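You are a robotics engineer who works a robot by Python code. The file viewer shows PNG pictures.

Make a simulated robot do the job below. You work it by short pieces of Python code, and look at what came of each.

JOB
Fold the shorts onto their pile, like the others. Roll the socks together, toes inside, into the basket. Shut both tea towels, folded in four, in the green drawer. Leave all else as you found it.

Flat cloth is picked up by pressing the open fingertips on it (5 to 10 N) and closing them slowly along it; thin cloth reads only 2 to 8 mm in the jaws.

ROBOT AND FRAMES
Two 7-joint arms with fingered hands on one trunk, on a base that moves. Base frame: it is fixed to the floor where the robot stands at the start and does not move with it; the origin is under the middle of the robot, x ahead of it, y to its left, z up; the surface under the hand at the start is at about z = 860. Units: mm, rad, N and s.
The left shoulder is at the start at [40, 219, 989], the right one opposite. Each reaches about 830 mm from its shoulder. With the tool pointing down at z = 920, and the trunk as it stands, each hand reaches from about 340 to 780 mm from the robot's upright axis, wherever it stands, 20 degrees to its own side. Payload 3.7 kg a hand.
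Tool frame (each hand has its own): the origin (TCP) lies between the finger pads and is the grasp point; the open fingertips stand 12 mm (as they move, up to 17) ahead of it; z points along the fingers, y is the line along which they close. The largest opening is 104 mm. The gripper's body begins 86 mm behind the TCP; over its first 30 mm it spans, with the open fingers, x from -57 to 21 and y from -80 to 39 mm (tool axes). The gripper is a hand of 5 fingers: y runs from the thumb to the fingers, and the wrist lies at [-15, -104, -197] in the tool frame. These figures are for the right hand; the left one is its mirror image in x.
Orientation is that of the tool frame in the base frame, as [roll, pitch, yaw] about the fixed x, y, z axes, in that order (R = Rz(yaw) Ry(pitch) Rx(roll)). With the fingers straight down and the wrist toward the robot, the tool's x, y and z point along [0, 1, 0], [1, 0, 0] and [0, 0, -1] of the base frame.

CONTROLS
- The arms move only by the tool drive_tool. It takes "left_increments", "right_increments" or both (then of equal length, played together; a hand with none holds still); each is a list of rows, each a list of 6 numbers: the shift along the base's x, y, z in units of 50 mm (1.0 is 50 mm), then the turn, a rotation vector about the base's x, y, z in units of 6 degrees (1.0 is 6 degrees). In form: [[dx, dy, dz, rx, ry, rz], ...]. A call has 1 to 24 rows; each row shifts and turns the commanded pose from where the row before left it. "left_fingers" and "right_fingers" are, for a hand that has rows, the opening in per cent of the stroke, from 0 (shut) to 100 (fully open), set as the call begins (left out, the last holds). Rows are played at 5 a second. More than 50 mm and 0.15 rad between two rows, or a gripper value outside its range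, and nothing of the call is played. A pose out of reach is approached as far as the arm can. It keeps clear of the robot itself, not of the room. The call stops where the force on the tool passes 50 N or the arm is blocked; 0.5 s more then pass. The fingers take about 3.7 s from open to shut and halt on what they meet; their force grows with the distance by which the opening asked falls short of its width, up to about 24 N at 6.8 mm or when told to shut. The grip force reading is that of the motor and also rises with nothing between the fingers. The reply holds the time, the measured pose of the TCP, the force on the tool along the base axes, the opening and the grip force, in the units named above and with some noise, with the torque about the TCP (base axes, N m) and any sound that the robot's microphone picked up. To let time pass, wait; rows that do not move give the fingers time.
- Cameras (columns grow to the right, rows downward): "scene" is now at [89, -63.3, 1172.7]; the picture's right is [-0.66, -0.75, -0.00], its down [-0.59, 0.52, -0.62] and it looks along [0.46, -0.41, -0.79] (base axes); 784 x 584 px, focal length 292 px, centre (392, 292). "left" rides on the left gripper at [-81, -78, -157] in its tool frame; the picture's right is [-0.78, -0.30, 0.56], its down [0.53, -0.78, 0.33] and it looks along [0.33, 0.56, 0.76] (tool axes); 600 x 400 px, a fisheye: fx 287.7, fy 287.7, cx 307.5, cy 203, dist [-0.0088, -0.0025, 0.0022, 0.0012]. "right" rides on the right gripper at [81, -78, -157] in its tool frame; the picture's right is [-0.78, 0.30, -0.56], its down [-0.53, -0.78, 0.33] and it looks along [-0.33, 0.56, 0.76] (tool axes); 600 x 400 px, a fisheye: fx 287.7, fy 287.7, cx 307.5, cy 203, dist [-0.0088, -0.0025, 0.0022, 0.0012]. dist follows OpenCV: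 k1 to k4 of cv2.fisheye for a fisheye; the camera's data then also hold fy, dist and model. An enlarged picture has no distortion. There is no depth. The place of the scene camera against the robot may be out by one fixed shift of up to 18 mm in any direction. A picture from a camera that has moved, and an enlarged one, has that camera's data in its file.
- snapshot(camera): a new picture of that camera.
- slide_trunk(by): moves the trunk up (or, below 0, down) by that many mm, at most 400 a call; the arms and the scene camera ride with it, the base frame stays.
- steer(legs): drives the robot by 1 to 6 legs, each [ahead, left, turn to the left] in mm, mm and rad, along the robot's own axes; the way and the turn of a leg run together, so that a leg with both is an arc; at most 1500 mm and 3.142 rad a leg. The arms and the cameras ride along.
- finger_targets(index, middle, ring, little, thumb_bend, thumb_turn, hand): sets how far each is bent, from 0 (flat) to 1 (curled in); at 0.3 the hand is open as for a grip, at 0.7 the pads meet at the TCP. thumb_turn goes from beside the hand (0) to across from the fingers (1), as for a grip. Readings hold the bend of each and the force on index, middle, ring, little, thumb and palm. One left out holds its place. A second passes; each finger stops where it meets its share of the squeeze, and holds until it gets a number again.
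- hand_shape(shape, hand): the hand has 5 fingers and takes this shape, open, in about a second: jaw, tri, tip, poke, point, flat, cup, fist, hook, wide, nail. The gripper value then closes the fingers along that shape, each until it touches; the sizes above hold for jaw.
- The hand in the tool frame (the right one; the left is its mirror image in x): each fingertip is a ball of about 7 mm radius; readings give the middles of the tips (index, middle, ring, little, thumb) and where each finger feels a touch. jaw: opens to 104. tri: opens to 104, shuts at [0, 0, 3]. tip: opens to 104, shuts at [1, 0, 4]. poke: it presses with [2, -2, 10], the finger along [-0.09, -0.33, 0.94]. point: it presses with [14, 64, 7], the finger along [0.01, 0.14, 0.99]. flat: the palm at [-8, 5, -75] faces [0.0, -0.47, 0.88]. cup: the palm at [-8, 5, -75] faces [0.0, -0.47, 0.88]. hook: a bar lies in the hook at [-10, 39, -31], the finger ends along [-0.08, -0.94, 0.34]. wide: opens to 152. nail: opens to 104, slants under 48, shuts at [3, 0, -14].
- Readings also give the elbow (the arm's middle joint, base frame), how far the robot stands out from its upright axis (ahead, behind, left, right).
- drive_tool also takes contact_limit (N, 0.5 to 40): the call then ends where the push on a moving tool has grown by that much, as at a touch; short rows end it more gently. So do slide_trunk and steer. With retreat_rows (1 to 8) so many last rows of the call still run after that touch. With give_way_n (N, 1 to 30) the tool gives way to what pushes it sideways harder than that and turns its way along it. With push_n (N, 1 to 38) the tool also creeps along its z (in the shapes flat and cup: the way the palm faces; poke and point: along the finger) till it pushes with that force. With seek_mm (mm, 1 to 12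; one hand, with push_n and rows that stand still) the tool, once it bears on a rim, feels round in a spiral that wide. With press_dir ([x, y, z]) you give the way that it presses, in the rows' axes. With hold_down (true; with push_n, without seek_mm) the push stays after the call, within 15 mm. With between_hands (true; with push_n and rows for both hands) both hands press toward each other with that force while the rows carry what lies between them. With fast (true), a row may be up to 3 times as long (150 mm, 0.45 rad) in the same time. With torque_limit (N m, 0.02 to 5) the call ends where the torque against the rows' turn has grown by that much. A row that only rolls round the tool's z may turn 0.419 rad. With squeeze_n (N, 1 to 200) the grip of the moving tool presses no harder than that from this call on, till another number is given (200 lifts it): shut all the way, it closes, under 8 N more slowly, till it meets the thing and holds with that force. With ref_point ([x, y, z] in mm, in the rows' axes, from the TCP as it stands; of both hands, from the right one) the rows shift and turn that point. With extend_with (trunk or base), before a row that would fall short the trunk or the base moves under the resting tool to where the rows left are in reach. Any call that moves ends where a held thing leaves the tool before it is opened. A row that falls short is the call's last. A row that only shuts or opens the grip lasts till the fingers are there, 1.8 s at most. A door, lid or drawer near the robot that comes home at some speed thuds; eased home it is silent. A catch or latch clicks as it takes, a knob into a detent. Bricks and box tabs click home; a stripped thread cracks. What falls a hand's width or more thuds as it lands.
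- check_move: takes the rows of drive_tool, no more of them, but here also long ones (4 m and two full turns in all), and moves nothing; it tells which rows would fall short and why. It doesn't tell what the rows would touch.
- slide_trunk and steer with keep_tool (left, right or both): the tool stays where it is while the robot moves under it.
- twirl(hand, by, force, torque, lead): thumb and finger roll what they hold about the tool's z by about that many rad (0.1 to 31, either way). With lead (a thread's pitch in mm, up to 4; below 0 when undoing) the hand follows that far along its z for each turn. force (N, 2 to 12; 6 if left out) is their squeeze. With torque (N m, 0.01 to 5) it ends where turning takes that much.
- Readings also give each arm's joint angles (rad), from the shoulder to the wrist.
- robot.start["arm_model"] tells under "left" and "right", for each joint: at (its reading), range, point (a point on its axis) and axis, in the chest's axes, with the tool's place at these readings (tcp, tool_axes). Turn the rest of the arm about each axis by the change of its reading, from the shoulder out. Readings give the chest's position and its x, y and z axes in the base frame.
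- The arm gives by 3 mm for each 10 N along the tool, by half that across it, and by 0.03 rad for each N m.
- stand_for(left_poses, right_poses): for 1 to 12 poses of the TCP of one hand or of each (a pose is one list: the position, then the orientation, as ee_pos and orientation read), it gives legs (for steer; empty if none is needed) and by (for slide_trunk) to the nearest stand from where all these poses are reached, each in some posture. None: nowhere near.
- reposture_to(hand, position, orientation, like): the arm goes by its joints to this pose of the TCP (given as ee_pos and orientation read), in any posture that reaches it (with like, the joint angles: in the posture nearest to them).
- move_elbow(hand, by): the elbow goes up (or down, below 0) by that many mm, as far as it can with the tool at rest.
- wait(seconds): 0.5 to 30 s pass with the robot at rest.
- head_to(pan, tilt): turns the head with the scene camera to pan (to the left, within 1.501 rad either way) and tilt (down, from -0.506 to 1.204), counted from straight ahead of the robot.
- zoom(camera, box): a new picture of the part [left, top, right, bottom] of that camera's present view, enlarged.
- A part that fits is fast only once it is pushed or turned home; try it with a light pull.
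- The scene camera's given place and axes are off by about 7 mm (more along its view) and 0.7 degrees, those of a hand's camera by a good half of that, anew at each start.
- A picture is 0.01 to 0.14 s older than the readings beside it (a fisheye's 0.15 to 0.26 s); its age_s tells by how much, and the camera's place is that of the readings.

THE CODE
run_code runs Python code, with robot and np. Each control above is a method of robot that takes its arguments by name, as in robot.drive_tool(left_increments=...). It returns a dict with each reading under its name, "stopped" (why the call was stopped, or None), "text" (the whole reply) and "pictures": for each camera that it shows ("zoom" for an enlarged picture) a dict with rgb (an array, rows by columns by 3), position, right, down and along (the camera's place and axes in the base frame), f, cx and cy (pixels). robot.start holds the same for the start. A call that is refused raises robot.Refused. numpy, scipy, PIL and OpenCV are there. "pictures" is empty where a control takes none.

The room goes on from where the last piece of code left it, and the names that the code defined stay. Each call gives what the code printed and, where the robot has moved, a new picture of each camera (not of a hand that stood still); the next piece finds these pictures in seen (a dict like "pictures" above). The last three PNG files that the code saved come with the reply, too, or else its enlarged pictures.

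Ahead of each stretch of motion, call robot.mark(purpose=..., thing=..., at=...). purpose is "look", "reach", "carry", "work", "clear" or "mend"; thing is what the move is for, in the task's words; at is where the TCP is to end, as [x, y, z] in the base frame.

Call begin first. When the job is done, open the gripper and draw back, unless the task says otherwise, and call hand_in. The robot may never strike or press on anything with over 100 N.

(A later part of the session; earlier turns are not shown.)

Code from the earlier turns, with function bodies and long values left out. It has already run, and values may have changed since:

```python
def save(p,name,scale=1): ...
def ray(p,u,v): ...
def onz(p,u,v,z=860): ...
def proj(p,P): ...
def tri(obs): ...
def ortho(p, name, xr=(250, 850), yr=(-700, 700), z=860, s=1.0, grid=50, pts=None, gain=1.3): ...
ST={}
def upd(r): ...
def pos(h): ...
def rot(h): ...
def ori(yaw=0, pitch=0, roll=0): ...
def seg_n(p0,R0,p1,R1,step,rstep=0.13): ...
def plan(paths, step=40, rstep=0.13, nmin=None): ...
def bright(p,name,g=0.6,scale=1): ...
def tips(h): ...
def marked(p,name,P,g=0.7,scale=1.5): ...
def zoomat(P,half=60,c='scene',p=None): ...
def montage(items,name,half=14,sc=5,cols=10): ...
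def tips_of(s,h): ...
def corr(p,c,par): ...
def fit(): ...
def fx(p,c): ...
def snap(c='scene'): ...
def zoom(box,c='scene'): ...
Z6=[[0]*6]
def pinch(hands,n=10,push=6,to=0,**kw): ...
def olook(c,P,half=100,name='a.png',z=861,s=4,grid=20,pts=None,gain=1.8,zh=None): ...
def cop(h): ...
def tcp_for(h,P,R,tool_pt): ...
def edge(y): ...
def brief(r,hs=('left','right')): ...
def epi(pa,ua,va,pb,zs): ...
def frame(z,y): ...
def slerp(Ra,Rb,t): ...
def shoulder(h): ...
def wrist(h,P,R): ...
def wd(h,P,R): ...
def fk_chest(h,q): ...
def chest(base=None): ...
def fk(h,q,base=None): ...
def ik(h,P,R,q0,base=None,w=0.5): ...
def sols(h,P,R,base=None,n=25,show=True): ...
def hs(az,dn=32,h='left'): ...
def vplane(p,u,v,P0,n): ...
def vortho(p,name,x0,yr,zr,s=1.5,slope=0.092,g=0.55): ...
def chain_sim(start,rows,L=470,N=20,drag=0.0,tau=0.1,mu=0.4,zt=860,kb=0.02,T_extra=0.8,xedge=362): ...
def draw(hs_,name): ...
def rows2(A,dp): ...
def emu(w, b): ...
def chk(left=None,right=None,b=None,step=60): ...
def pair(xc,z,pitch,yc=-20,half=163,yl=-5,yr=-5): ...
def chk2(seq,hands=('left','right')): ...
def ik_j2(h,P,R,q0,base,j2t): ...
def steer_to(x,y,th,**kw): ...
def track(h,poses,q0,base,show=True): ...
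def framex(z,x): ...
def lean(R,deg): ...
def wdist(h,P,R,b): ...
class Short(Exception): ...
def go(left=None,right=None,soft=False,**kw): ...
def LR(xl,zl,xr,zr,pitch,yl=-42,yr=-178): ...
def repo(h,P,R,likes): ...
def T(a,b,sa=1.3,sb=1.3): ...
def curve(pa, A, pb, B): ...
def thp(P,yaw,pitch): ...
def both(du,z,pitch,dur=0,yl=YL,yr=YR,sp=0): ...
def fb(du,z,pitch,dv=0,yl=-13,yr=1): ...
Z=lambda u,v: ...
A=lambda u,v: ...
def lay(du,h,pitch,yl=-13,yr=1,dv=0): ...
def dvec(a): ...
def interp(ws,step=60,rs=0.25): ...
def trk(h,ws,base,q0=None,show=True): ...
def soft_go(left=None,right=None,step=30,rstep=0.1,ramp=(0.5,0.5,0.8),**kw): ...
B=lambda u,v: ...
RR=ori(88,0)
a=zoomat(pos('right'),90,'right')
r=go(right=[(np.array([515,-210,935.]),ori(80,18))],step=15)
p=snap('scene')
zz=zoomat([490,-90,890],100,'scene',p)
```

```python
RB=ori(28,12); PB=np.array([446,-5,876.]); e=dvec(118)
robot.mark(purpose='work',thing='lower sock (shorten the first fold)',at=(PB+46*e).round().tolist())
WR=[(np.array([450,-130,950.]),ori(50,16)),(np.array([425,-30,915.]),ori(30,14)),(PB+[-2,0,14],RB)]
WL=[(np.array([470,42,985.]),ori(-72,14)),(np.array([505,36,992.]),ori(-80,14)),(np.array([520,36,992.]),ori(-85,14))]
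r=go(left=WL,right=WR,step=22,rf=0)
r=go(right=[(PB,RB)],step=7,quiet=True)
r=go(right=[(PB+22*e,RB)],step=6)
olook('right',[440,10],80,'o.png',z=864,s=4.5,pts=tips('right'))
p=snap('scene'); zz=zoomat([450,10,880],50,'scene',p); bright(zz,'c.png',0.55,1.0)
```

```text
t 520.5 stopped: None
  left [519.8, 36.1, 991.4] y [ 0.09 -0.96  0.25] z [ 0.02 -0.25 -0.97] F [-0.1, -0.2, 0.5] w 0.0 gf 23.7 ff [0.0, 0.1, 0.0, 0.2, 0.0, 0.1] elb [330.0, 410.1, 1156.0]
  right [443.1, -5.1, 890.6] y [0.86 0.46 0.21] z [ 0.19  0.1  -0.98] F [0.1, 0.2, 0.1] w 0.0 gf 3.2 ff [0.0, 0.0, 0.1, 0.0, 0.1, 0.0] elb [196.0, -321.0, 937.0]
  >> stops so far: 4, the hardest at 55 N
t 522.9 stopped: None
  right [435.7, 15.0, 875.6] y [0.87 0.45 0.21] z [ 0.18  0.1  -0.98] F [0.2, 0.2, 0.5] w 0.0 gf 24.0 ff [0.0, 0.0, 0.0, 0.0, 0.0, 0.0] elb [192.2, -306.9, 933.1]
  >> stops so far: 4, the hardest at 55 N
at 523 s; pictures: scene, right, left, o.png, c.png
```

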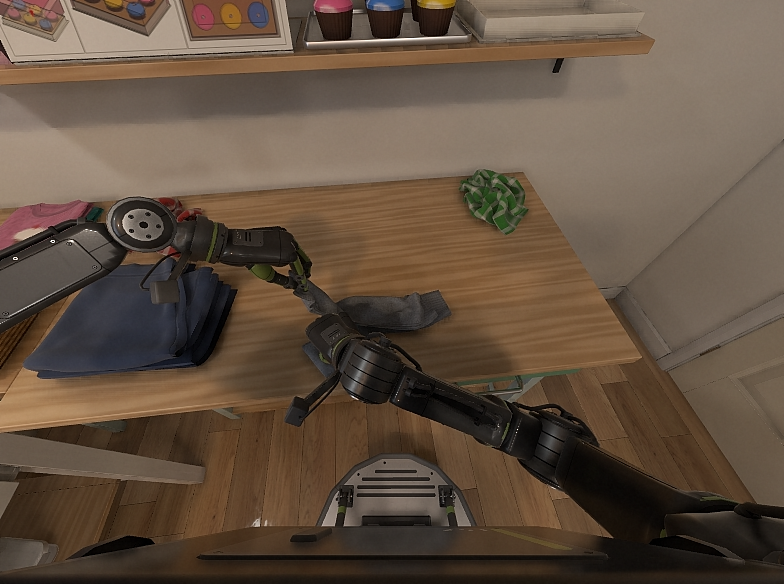

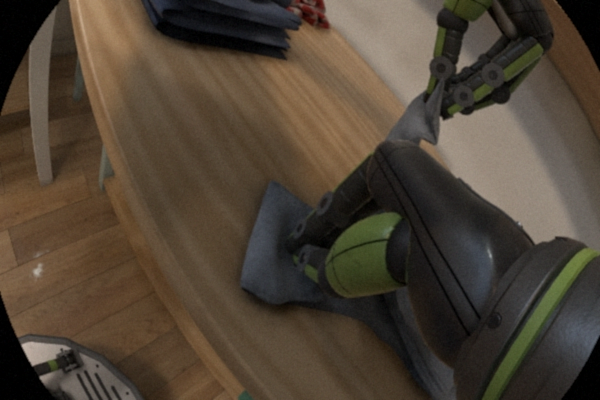

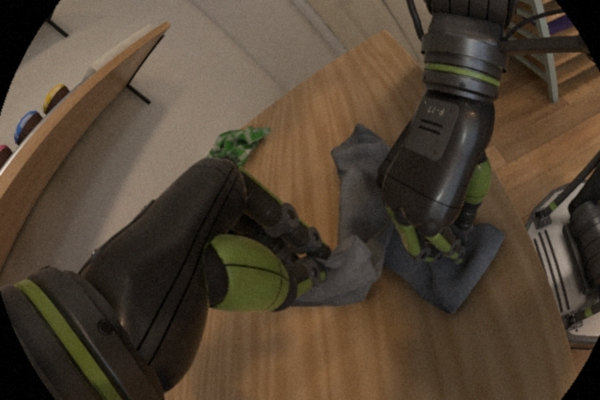

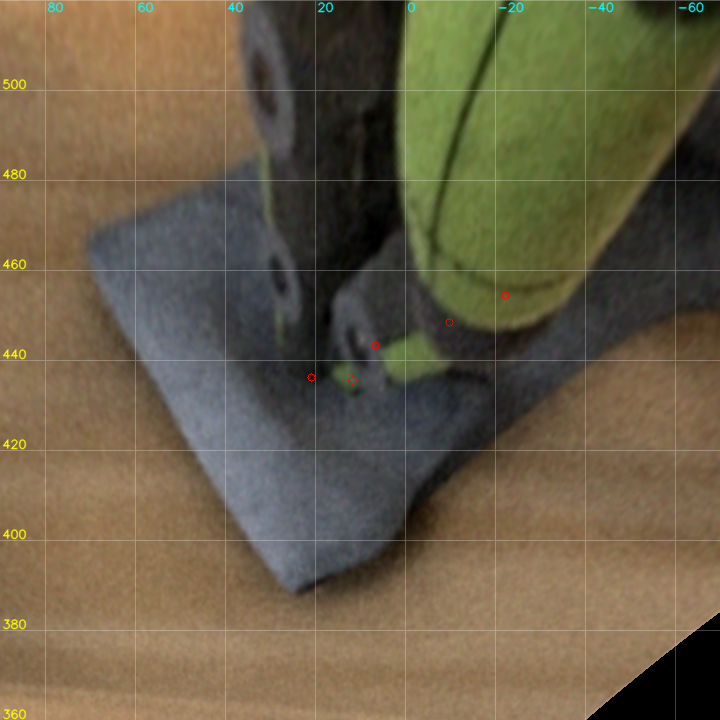

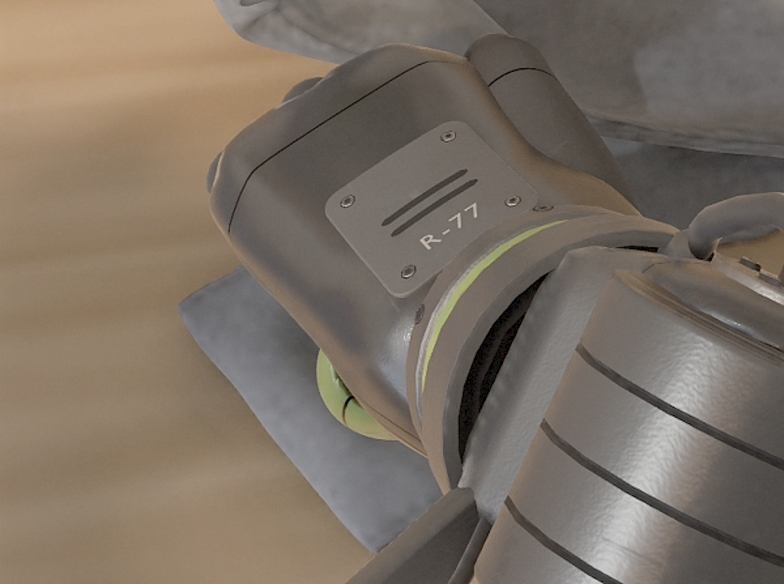

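```python
r=go(right=[(PB+48*e,RB)],step=6,quiet=True)
robot.mark(purpose='clear',thing='lower sock',at=[400,-330,990])
r=go(right=[(PB+46*e+[0,0,35],RB),(np.array([410,-120,965.]),ori(45,14)),(np.array([400,-340,990.]),ori(62,18))],step=35,rf=50)
p=snap('scene'); zz=zoomat([490,-60,890],100,'scene',p); ortho([p,zz],'o.png',(330,680),(-280,130),862,2.3,20,gain=1.7)
b_=zoomat([440,30,880],45,'right'); bright(b_,'b.png',0.5,1.2)
```

```text
t 528.3 stopped: None
  right [400.1, -339.5, 990.2] y [0.45 0.84 0.31] z [ 0.15  0.27 -0.95] F [0.1, 0.4, 0.3] w 51.5 gf 0.0 ff [0.0, 0.1, 0.1, 0.0, 0.0, 0.1] elb [57.1, -569.1, 1110.0]
  >> stops so far: 4, the hardest at 55 N
at 528 s; pictures: scene, right, o.png, b.png
```

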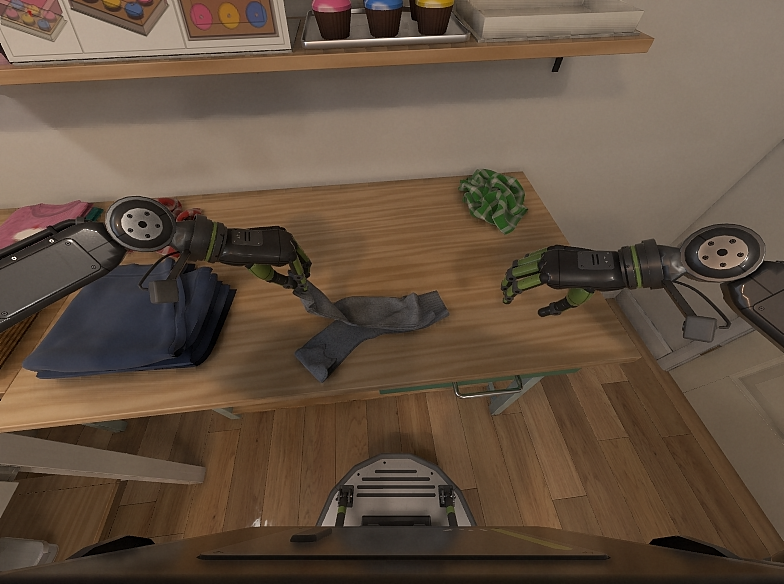

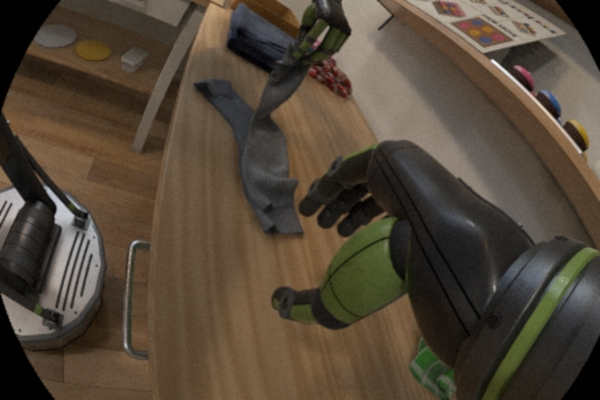

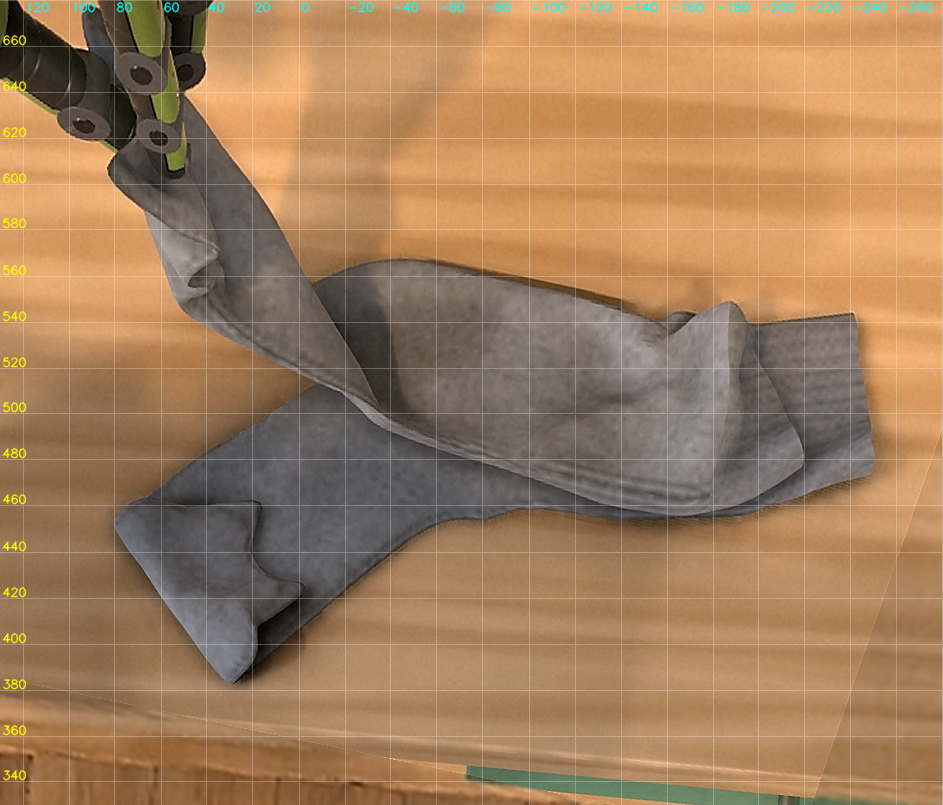

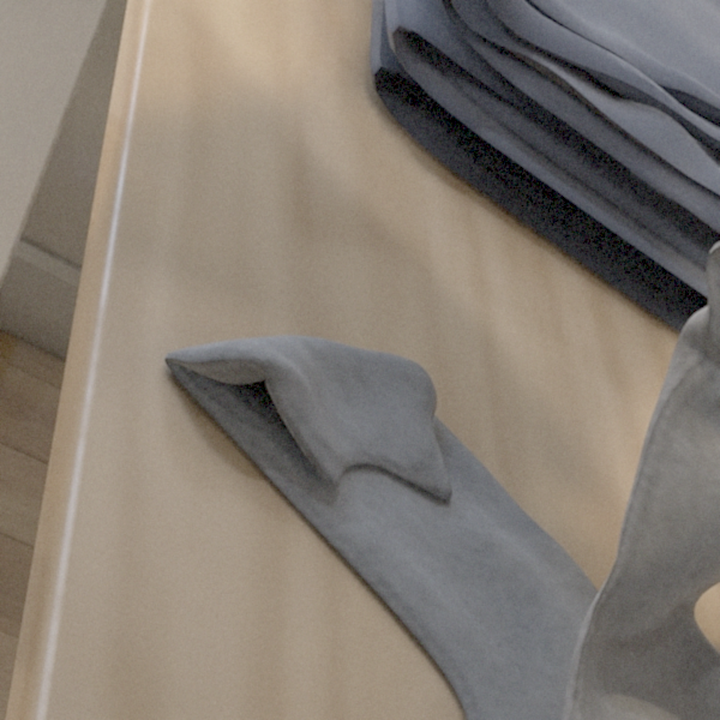

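```python
robot.mark(purpose='carry',thing='upper sock (toe onto toe)',at=[428,40,892])
WL=[(np.array([465,48,975.]),ori(-68,14)),(np.array([420,58,940.]),ori(-54,12)),(np.array([410,64,905.]),ori(-52,6))]
r=go(left=WL,step=12)
p=snap('scene'); zz=zoomat([490,-60,890],100,'scene',p); ortho([p,zz],'o.png',(330,680),(-280,130),862,2.3,20,gain=1.7)
b_=zoomat([440,30,880],50,'right'); bright(b_,'b.png',0.5,1.2)
a=zoomat(pos('left'),100,'left'); bright(a,'a.png',0.5,1.2)
```

```text
t 532.3 stopped: None
  left [410.6, 65.1, 905.0] y [ 0.61 -0.79  0.11] z [ 0.07 -0.08 -0.99] F [0.1, -0.3, 0.0] w 0.0 gf 24.1 ff [0.0, 0.0, 0.1, 0.0, 0.0, 0.0] elb [265.8, 447.0, 1160.1]
  >> stops so far: 4, the hardest at 55 N
at 532 s; pictures: scene, left, o.png, b.png, a.png
```

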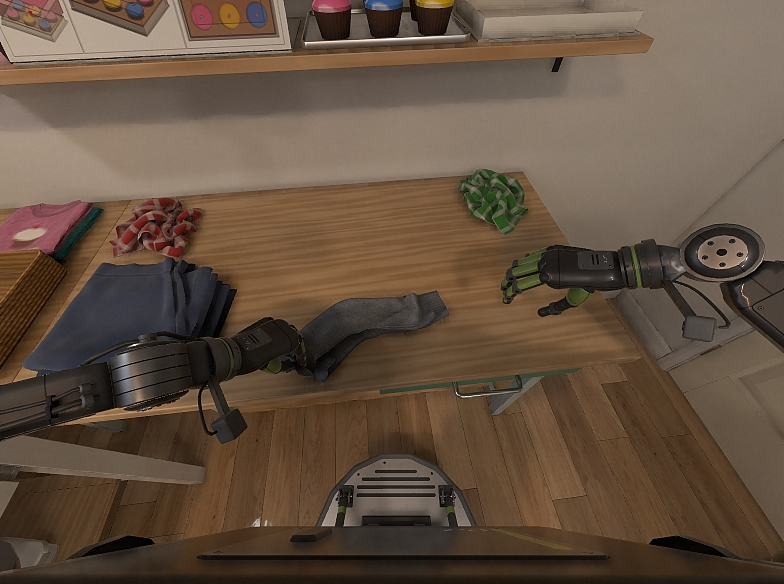

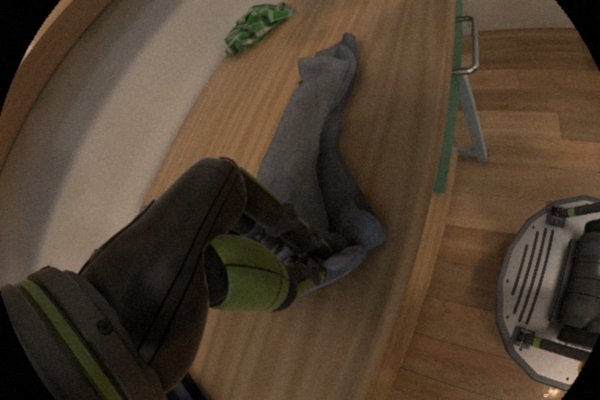

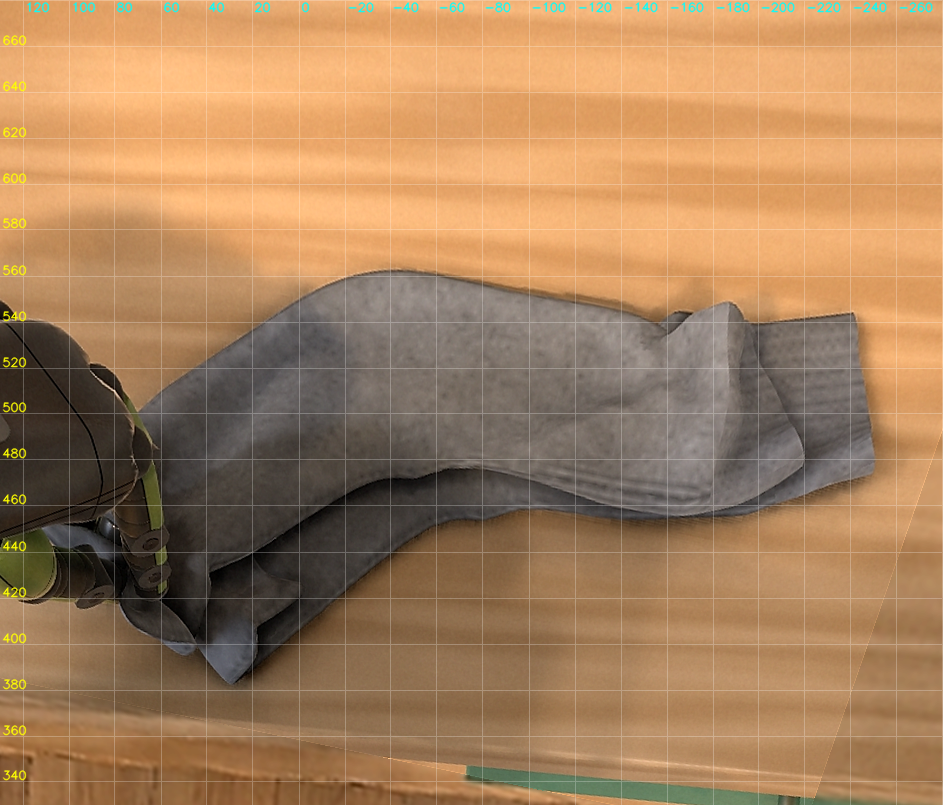

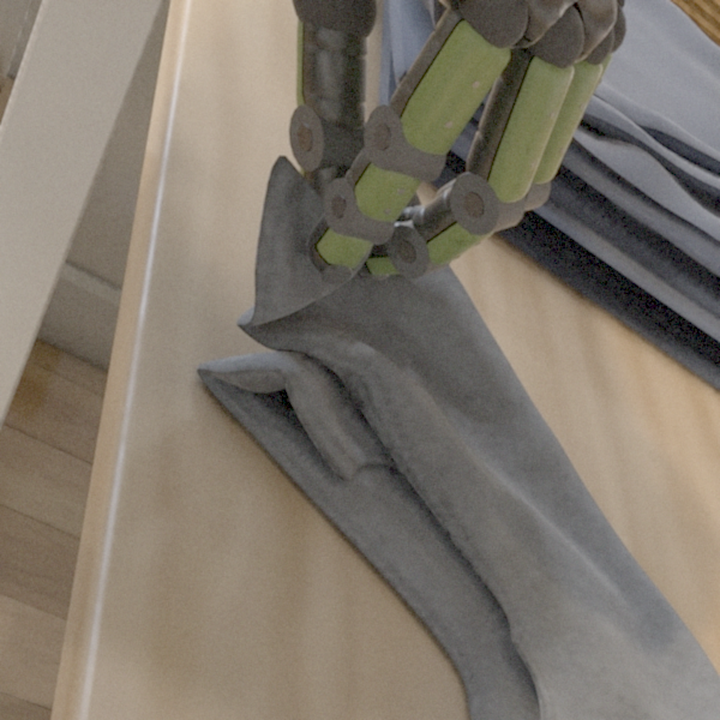

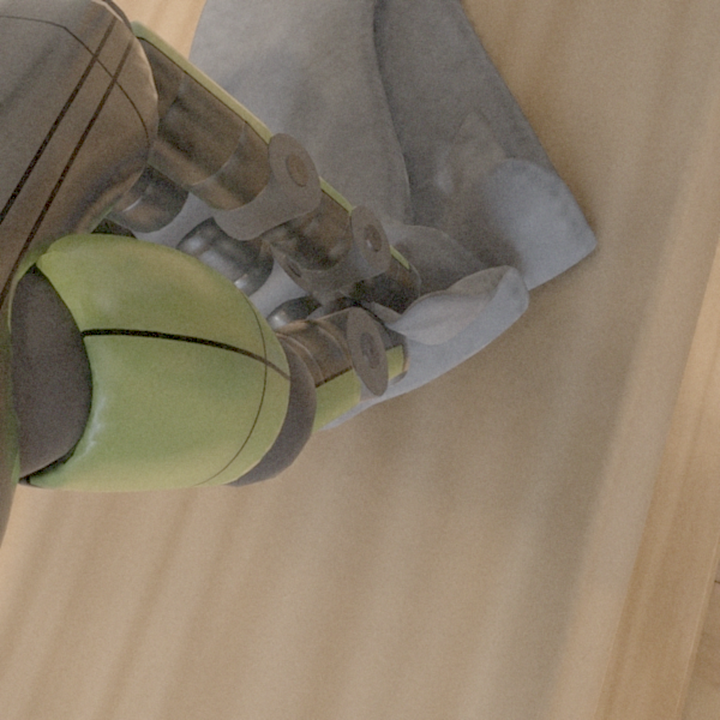

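```python
WL=[(np.array([386,68,900.]),ori(-48,4)),(np.array([396,52,912.]),ori(-50,-6)),(np.array([416,28,906.]),ori(-52,-16)),(np.array([428,14,892.]),ori(-53,-22))]
r=go(left=WL,step=9)
b_=zoomat([430,30,880],45,'right'); bright(b_,'b.png',0.5,1.2)
olook('left',[440,20],80,'o.png',z=870,s=4.5)
p=snap('scene'); zz=zoomat([430,30,880],40,'scene',p); bright(zz,'c.png',0.55,1.0)
```

```text
Traceback (most recent call last):
  File "code182", line 2, in <module>
    r=go(left=WL,step=9)
  File "code82", line 11, in go
    raise Short('not moved: '+' | '.join(l for l in c['text'].split('\n') if 'fingertips' not in l))
Short: not moved: left hand would fall short: row 2, 3 (row 2: joint 4 at its end (1 is at the shoulder); short by 8.0 mm and 0.017 rad; another posture of the arm reaches the last pose; with extend_with the robot looks for a place from which the rows are in reach)
at 532 s; pictures: scene
```

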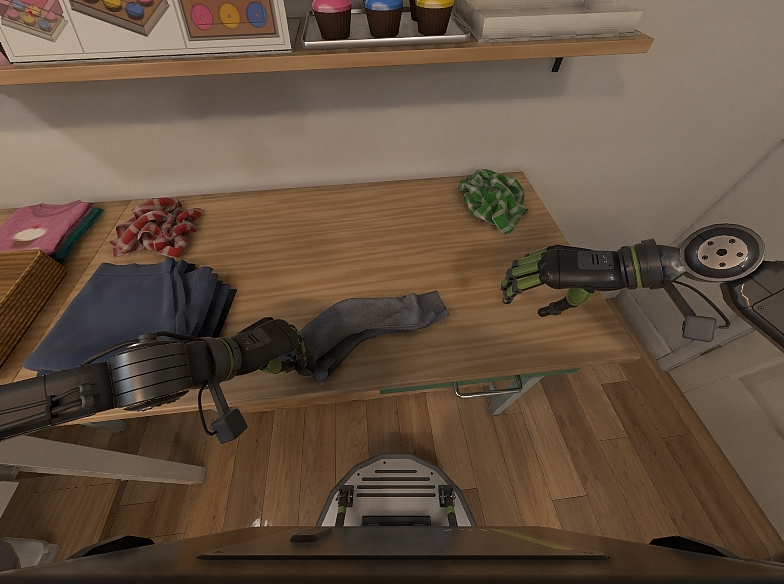

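```python
r=steer_to(12,-62,-0.2,keep_tool='left')
r=go(left=WL,step=9)
b_=zoomat([430,30,880],45,'right'); bright(b_,'b.png',0.5,1.2)
olook('left',[440,20],80,'o.png',z=870,s=4.5)
p=snap('scene'); zz=zoomat([430,30,880],40,'scene',p); bright(zz,'c.png',0.55,1.0)
```

```text
base [17.2, -63.5, -0.194] None
t 538.0 stopped: None
  left [427.0, 14.7, 892.0] y [ 0.56 -0.74 -0.37] z [-0.22  0.3  -0.93] F [0.0, -0.1, -0.7] w 0.0 gf 24.9 ff [0.0, 0.0, 0.0, 0.0, 0.0, 0.0] elb [337.0, 324.0, 1115.0]
  >> stops so far: 4, the hardest at 55 N
at 538 s; pictures: scene, right, left, b.png, o.png, c.png
```

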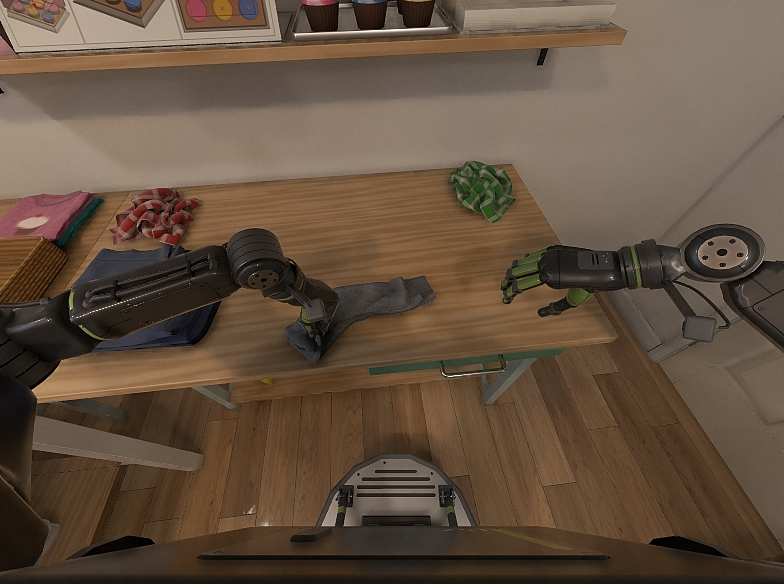

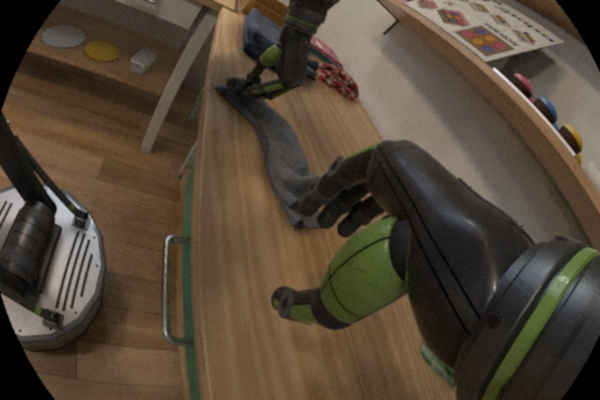

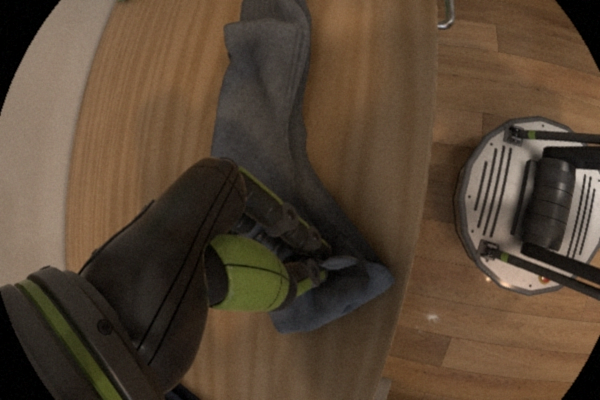

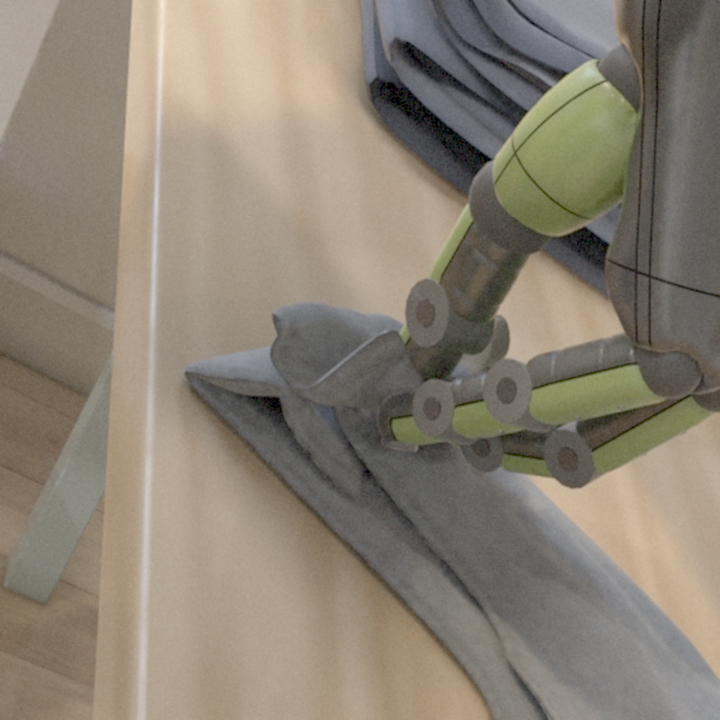

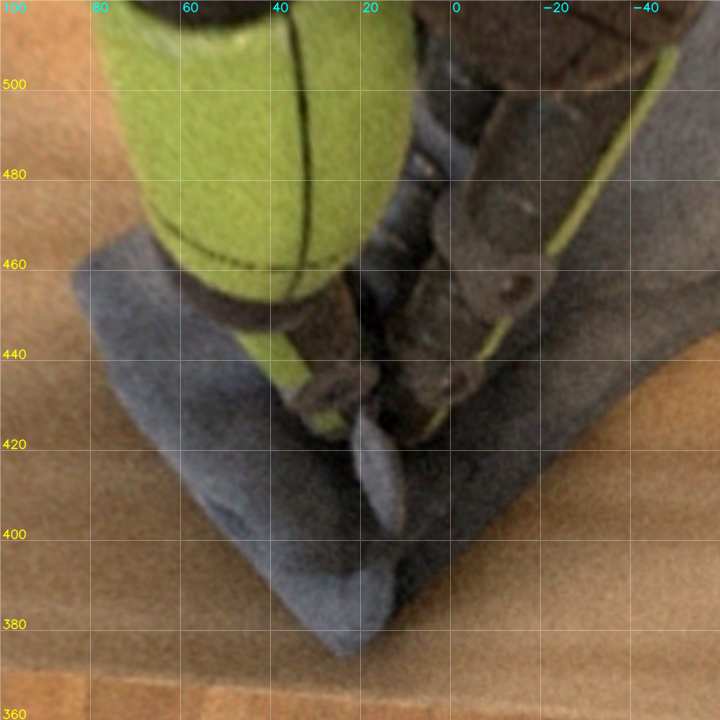

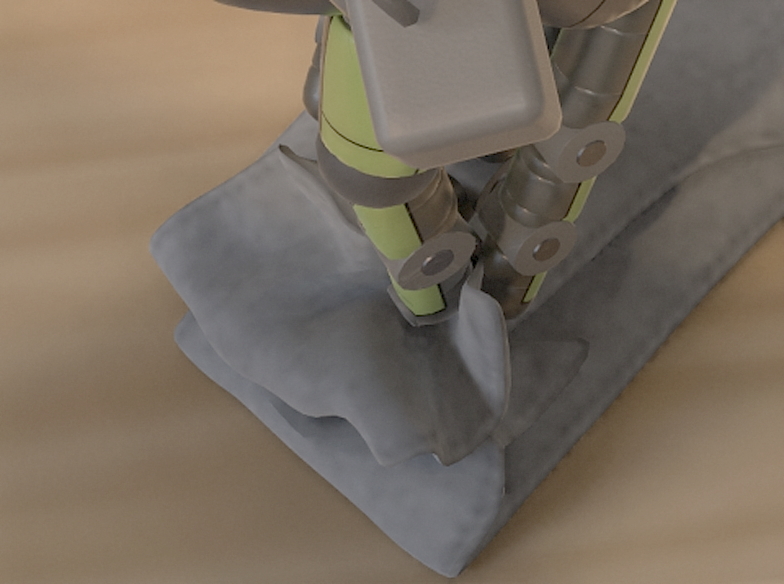

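```python
P1=pos('left').copy(); d=dvec(-53)
r=go(left=[(np.r_[(P1+10*d)[:2],887],ori(-53,-14)),(np.r_[(P1+14*d)[:2],884],ori(-53,-4))],nmin=3,lf=36,rstep=0.12)
r=go(left=[(np.r_[(P1+14*d)[:2],905],ori(-53,2)),(np.r_[(P1-12*d)[:2],922],ori(-53,12))],step=12,lf=48,rstep=0.12)
b_=zoomat([430,30,880],45,'right'); bright(b_,'b.png',0.5,1.2)
olook('left',[440,20],80,'o.png',z=872,s=4.5)
p=snap('scene'); zz=zoomat([430,30,880],40,'scene',p); bright(zz,'c.png',0.55,1.0)
```

```text
t 540.5 stopped: None
  left [435.2, 2.8, 885.0] y [ 0.6  -0.8  -0.07] z [-0.04  0.05 -1.  ] F [-0.2, -0.2, -0.1] w 37.4 gf 0.1 ff [0.0, 0.1, 0.1, 0.1, 0.1, 0.0] elb [298.1, 363.0, 1108.0]
  >> stops so far: 4, the hardest at 55 N
t 542.2 stopped: None
  left [419.5, 24.5, 921.6] y [ 0.59 -0.78  0.2 ] z [ 0.13 -0.16 -0.98] F [0.0, -0.3, 0.2] w 47.7 gf 0.1 ff [0.0, 0.0, 0.0, 0.1, 0.0, 0.1] elb [236.9, 416.8, 1140.0]
  >> stops so far: 4, the hardest at 55 N
at 542 s; pictures: scene, left, b.png, o.png, c.png
```

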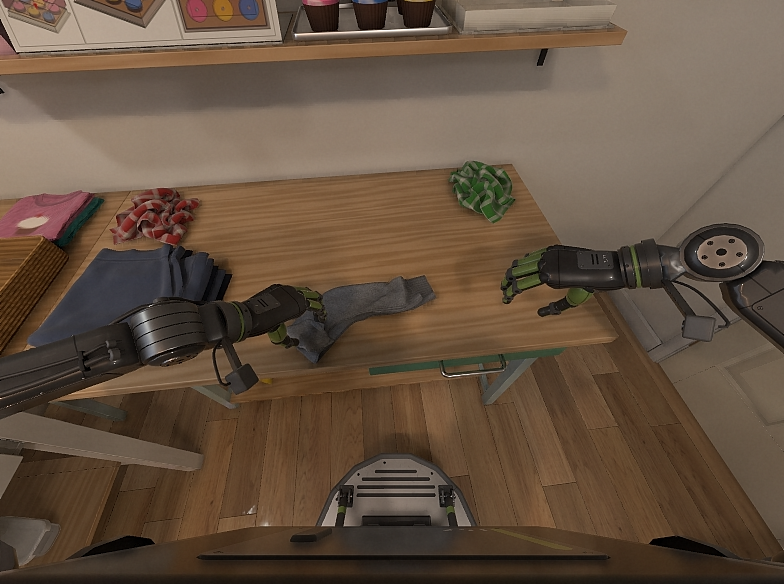

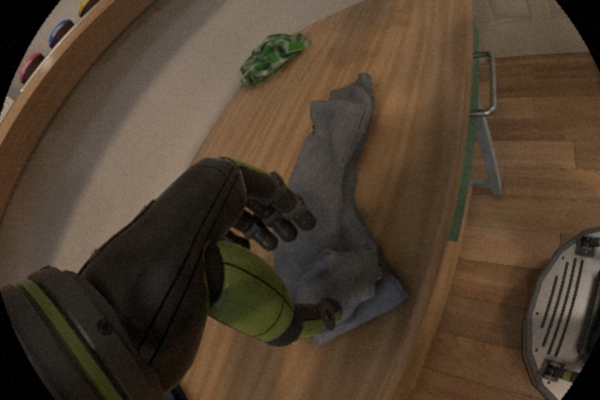

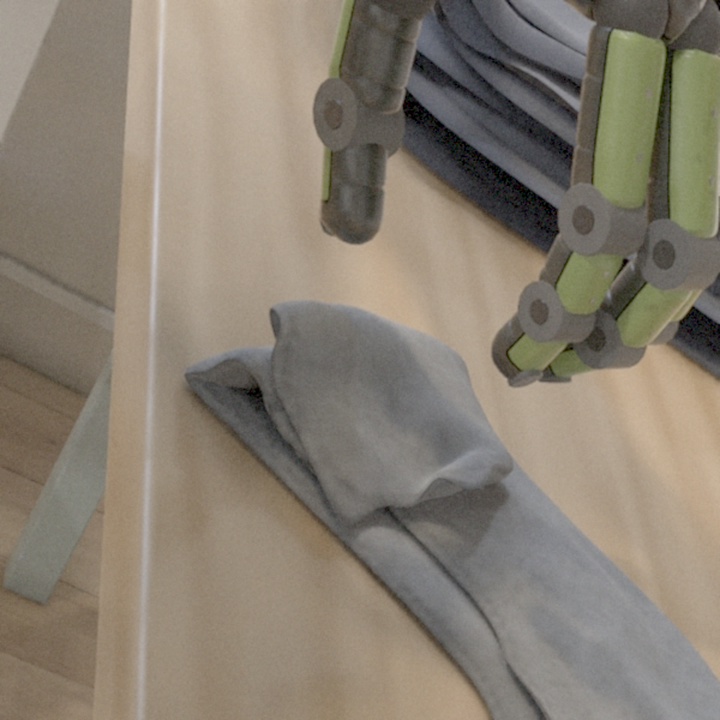

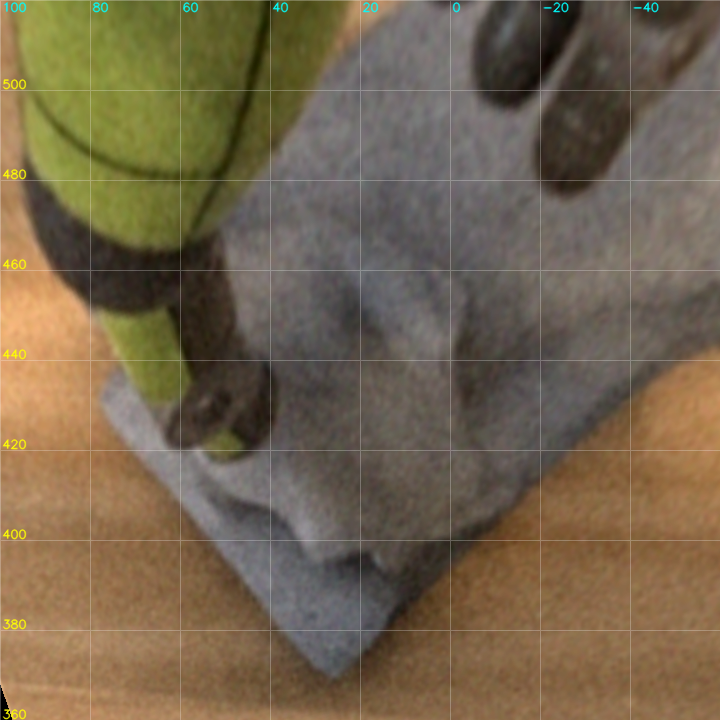

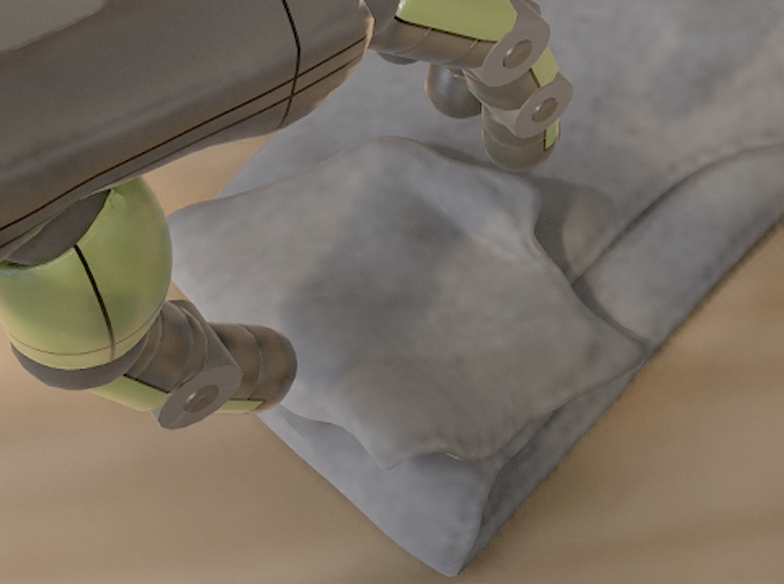

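```python
def grab_nose(N,yaw,pitch=16,op=40,zt=879.5,n=7,adv=2.4):
    d=dvec(yaw); w=(op*1.04+14)/2; P=np.r_[N[:2],zt]+(w*np.cos(np.radians(pitch))-12)*d; R=ori(yaw,pitch)
    go(left=[(P+[0,0,30]-2*d,R),(P,R)],step=12,lf=op,quiet=True)
    r=upd(robot.drive_tool(left_increments=Z6*2,push_n=3,press_dir=[0,0,-1])); print(pos('left'),ST['left_finger forces'],ST['left_ft_force'])
    rows=[list(d*adv/50+[0,0,-0.5/50])+[0,0,0]]*n+Z6*3
    r=upd(robot.drive_tool(left_increments=rows,left_fingers=0,push_n=4,press_dir=[0,0,-1])); brief(r,('left',)); print(ST['left_fingertips'])
robot.mark(purpose='work',thing='socks (roll from the toes)',at=[450,-5,892])
grab_nose(np.array([405,55.]),-52,pitch=16,op=40)
b_=zoomat(pos('left'),40,'right'); bright(b_,'b.png',0.5,1.2)
a=zoomat(pos('left'),90,'left'); bright(a,'a.png',0.5,1.2)
```

```text
[414.   43.8 878.5] [0.0, 0.0, 0.0, 0.0, 1.9, 0.0] [-0.1, 0.0, 2.3]
t 546.5 stopped: None
  left [424.5, 29.3, 876.8] y [ 0.59 -0.76  0.28] z [ 0.17 -0.22 -0.96] F [-0.3, -0.8, 3.0] w 0.0 gf 23.6 ff [0.0, 0.0, 0.0, 0.1, 0.1, 0.0] elb [224.9, 418.0, 1123.0]
  >> left_mean force: [-0.07, -0.46, 4.77]
  >> right_mean force: [0.01, 0.47, 0.33]
  >> stops so far: 4, the hardest at 55 N
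[[-6.8, 3.4, 4.6], [12.4, 4.1, 3.7], [27.1, 0.8, 0.6], [42.8, 2.2, -11.5], [0.6, -12.9, 4.1]]
at 547 s; pictures: scene, left, b.png, a.png
```

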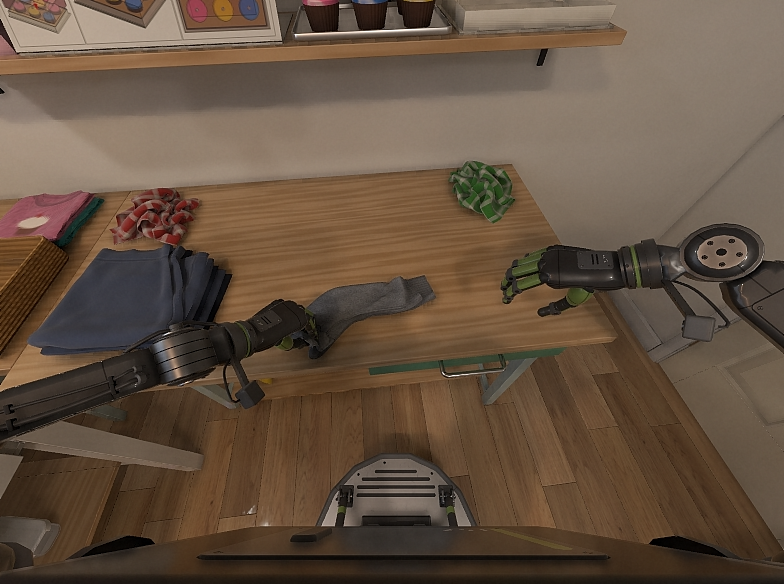

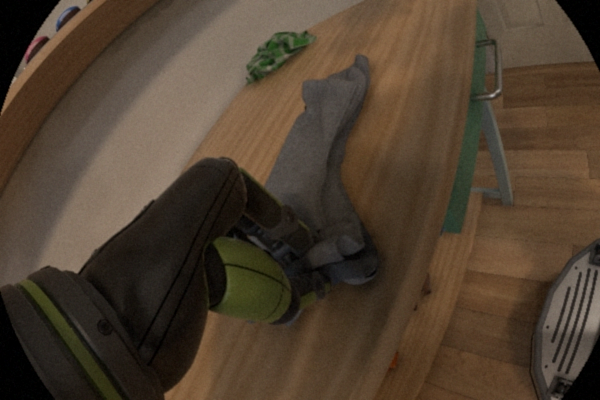

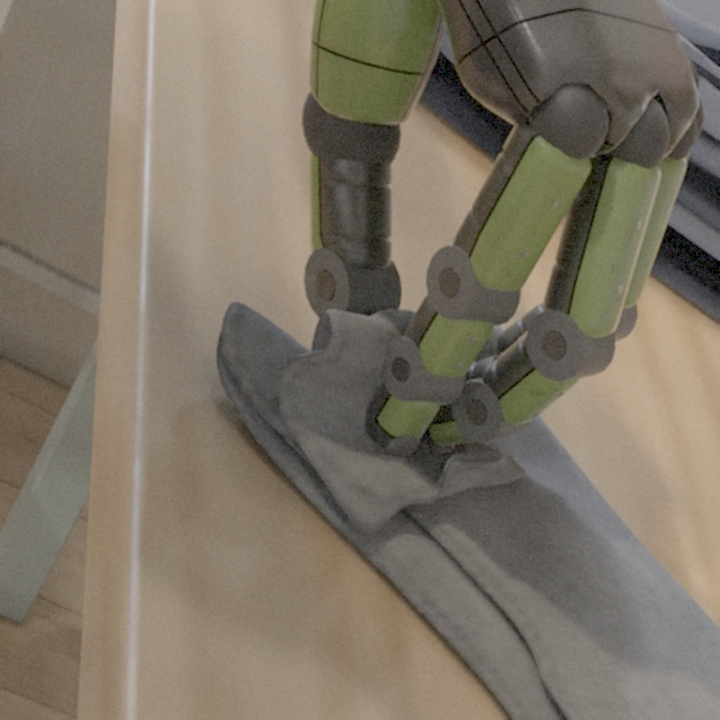

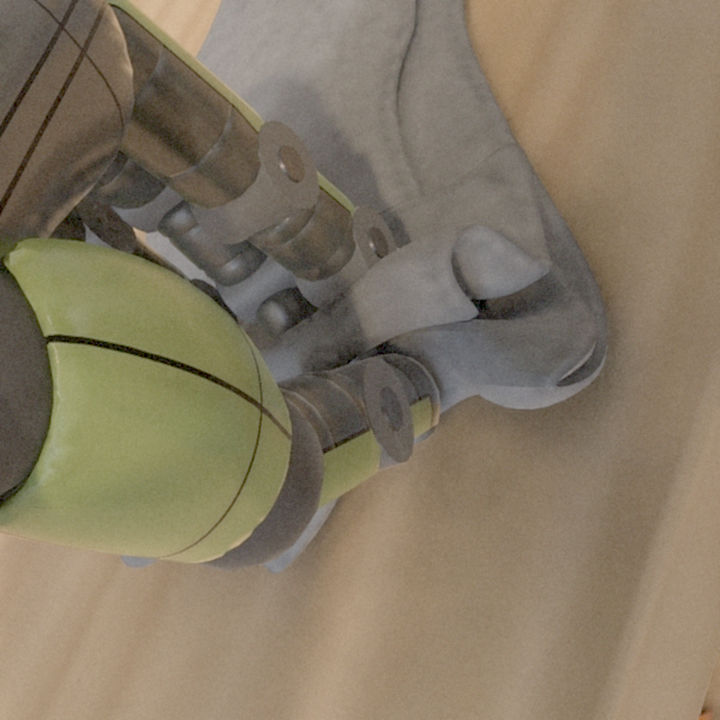

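```python
def flip(dirn,L,y0,y1,ztop=905,zend=888,p1=-38):
    P0=pos('left').copy(); d=dvec(dirn); z0=P0[2]
    WL=[(np.r_[(P0+0.15*L*d)[:2],z0+0.7*(ztop-z0)],ori(y0+0.2*(y1-y0),2)),(np.r_[(P0+0.55*L*d)[:2],ztop],ori(y0+0.6*(y1-y0),p1*0.5)),(np.r_[(P0+L*d)[:2],zend],ori(y1,p1))]
    return go(left=WL,step=9,rstep=0.11)
r=flip(-50,58,-52,-60)
b_=zoomat(pos('left'),45,'right'); bright(b_,'b.png',0.5,1.2)
p=snap('scene'); zz=zoomat(pos('left'),40,'scene',p); bright(zz,'c.png',0.55,1.0)
olook('left',[455,-10],80,'o.png',z=875,s=4.5)
```

```text
t 550.1 stopped: None
  left [461.7, -14.8, 885.4] y [ 0.4  -0.68 -0.61] z [-0.31  0.53 -0.79] F [-0.3, -0.1, -1.0] w 0.0 gf 23.5 ff [0.0, 0.0, 0.0, 0.0, 0.1, 0.0] elb [383.9, 233.9, 1116.9]
  >> stops so far: 4, the hardest at 55 N
at 550 s; pictures: scene, left, b.png, c.png, o.png
```

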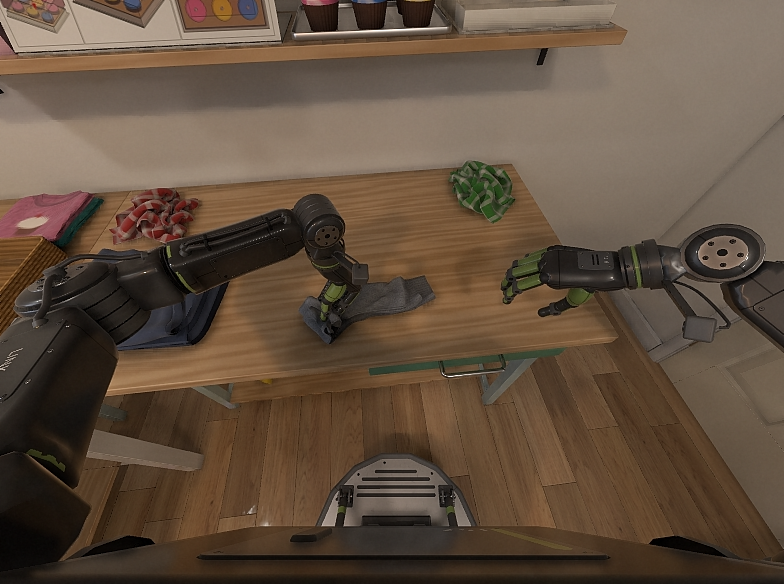

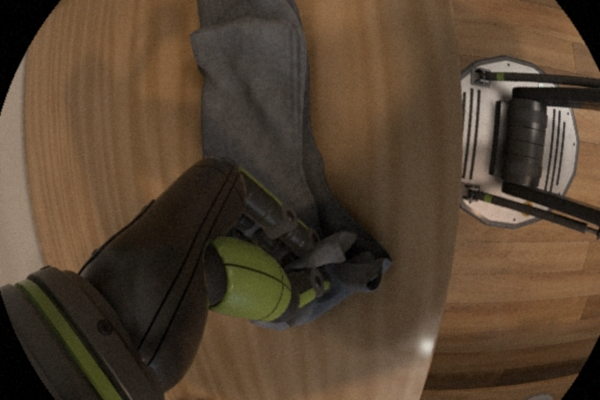

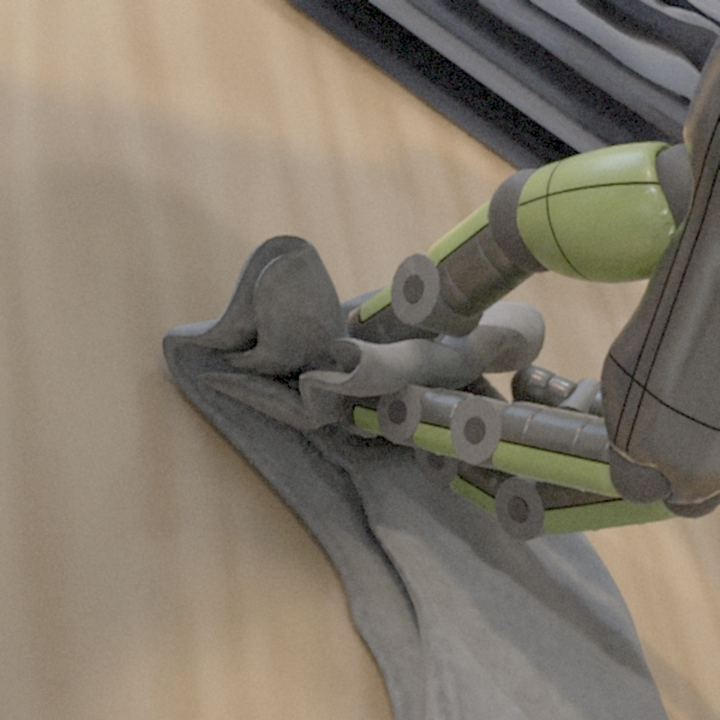

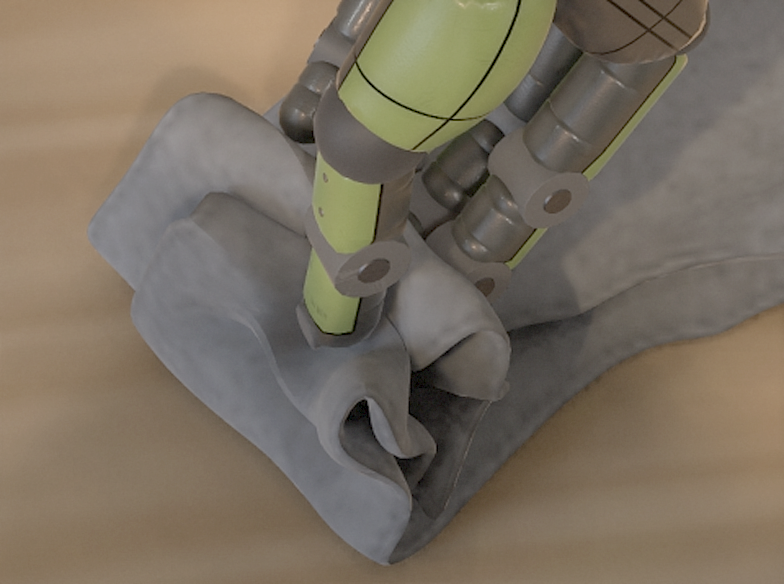

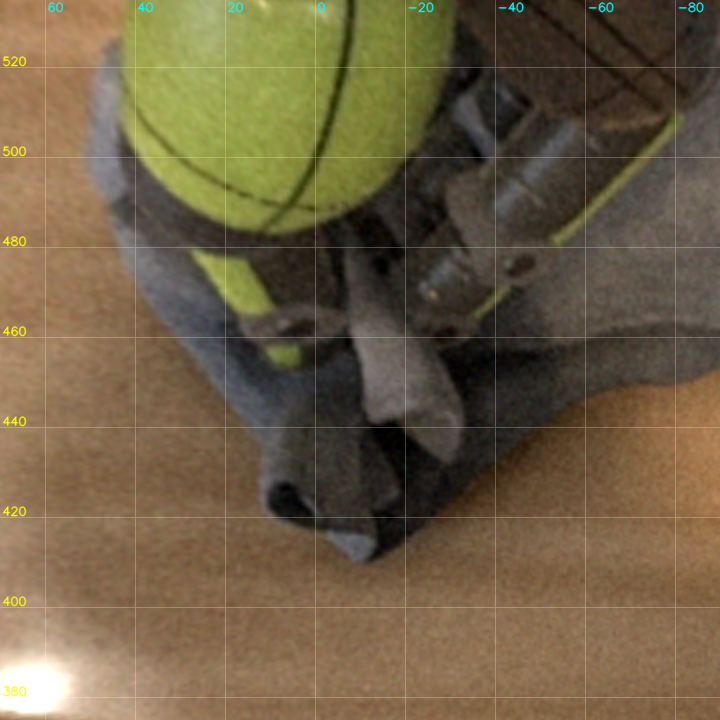

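```python
P1=pos('left').copy(); d=dvec(-58)
r=go(left=[(np.r_[(P1+21*d)[:2],884],ori(-64,-42))],step=7)
b_=zoomat(pos('left'),45,'right'); bright(b_,'b.png',0.5,1.2)
p=snap('scene'); zz=zoomat(pos('left')+[-10,15,0],40,'scene',p); bright(zz,'c.png',0.55,1.0)
```

```text
t 551.3 stopped: None
  left [473.0, -32.6, 884.5] y [ 0.32 -0.67 -0.67] z [-0.3   0.6  -0.74] F [-0.5, -0.3, -1.2] w 0.0 gf 23.8 ff [0.0, 0.0, 0.0, 0.0, 0.1, 0.0] elb [394.0, 195.9, 1119.0]
  >> stops so far: 4, the hardest at 55 N
at 551 s; pictures: scene, left, b.png, c.png
```

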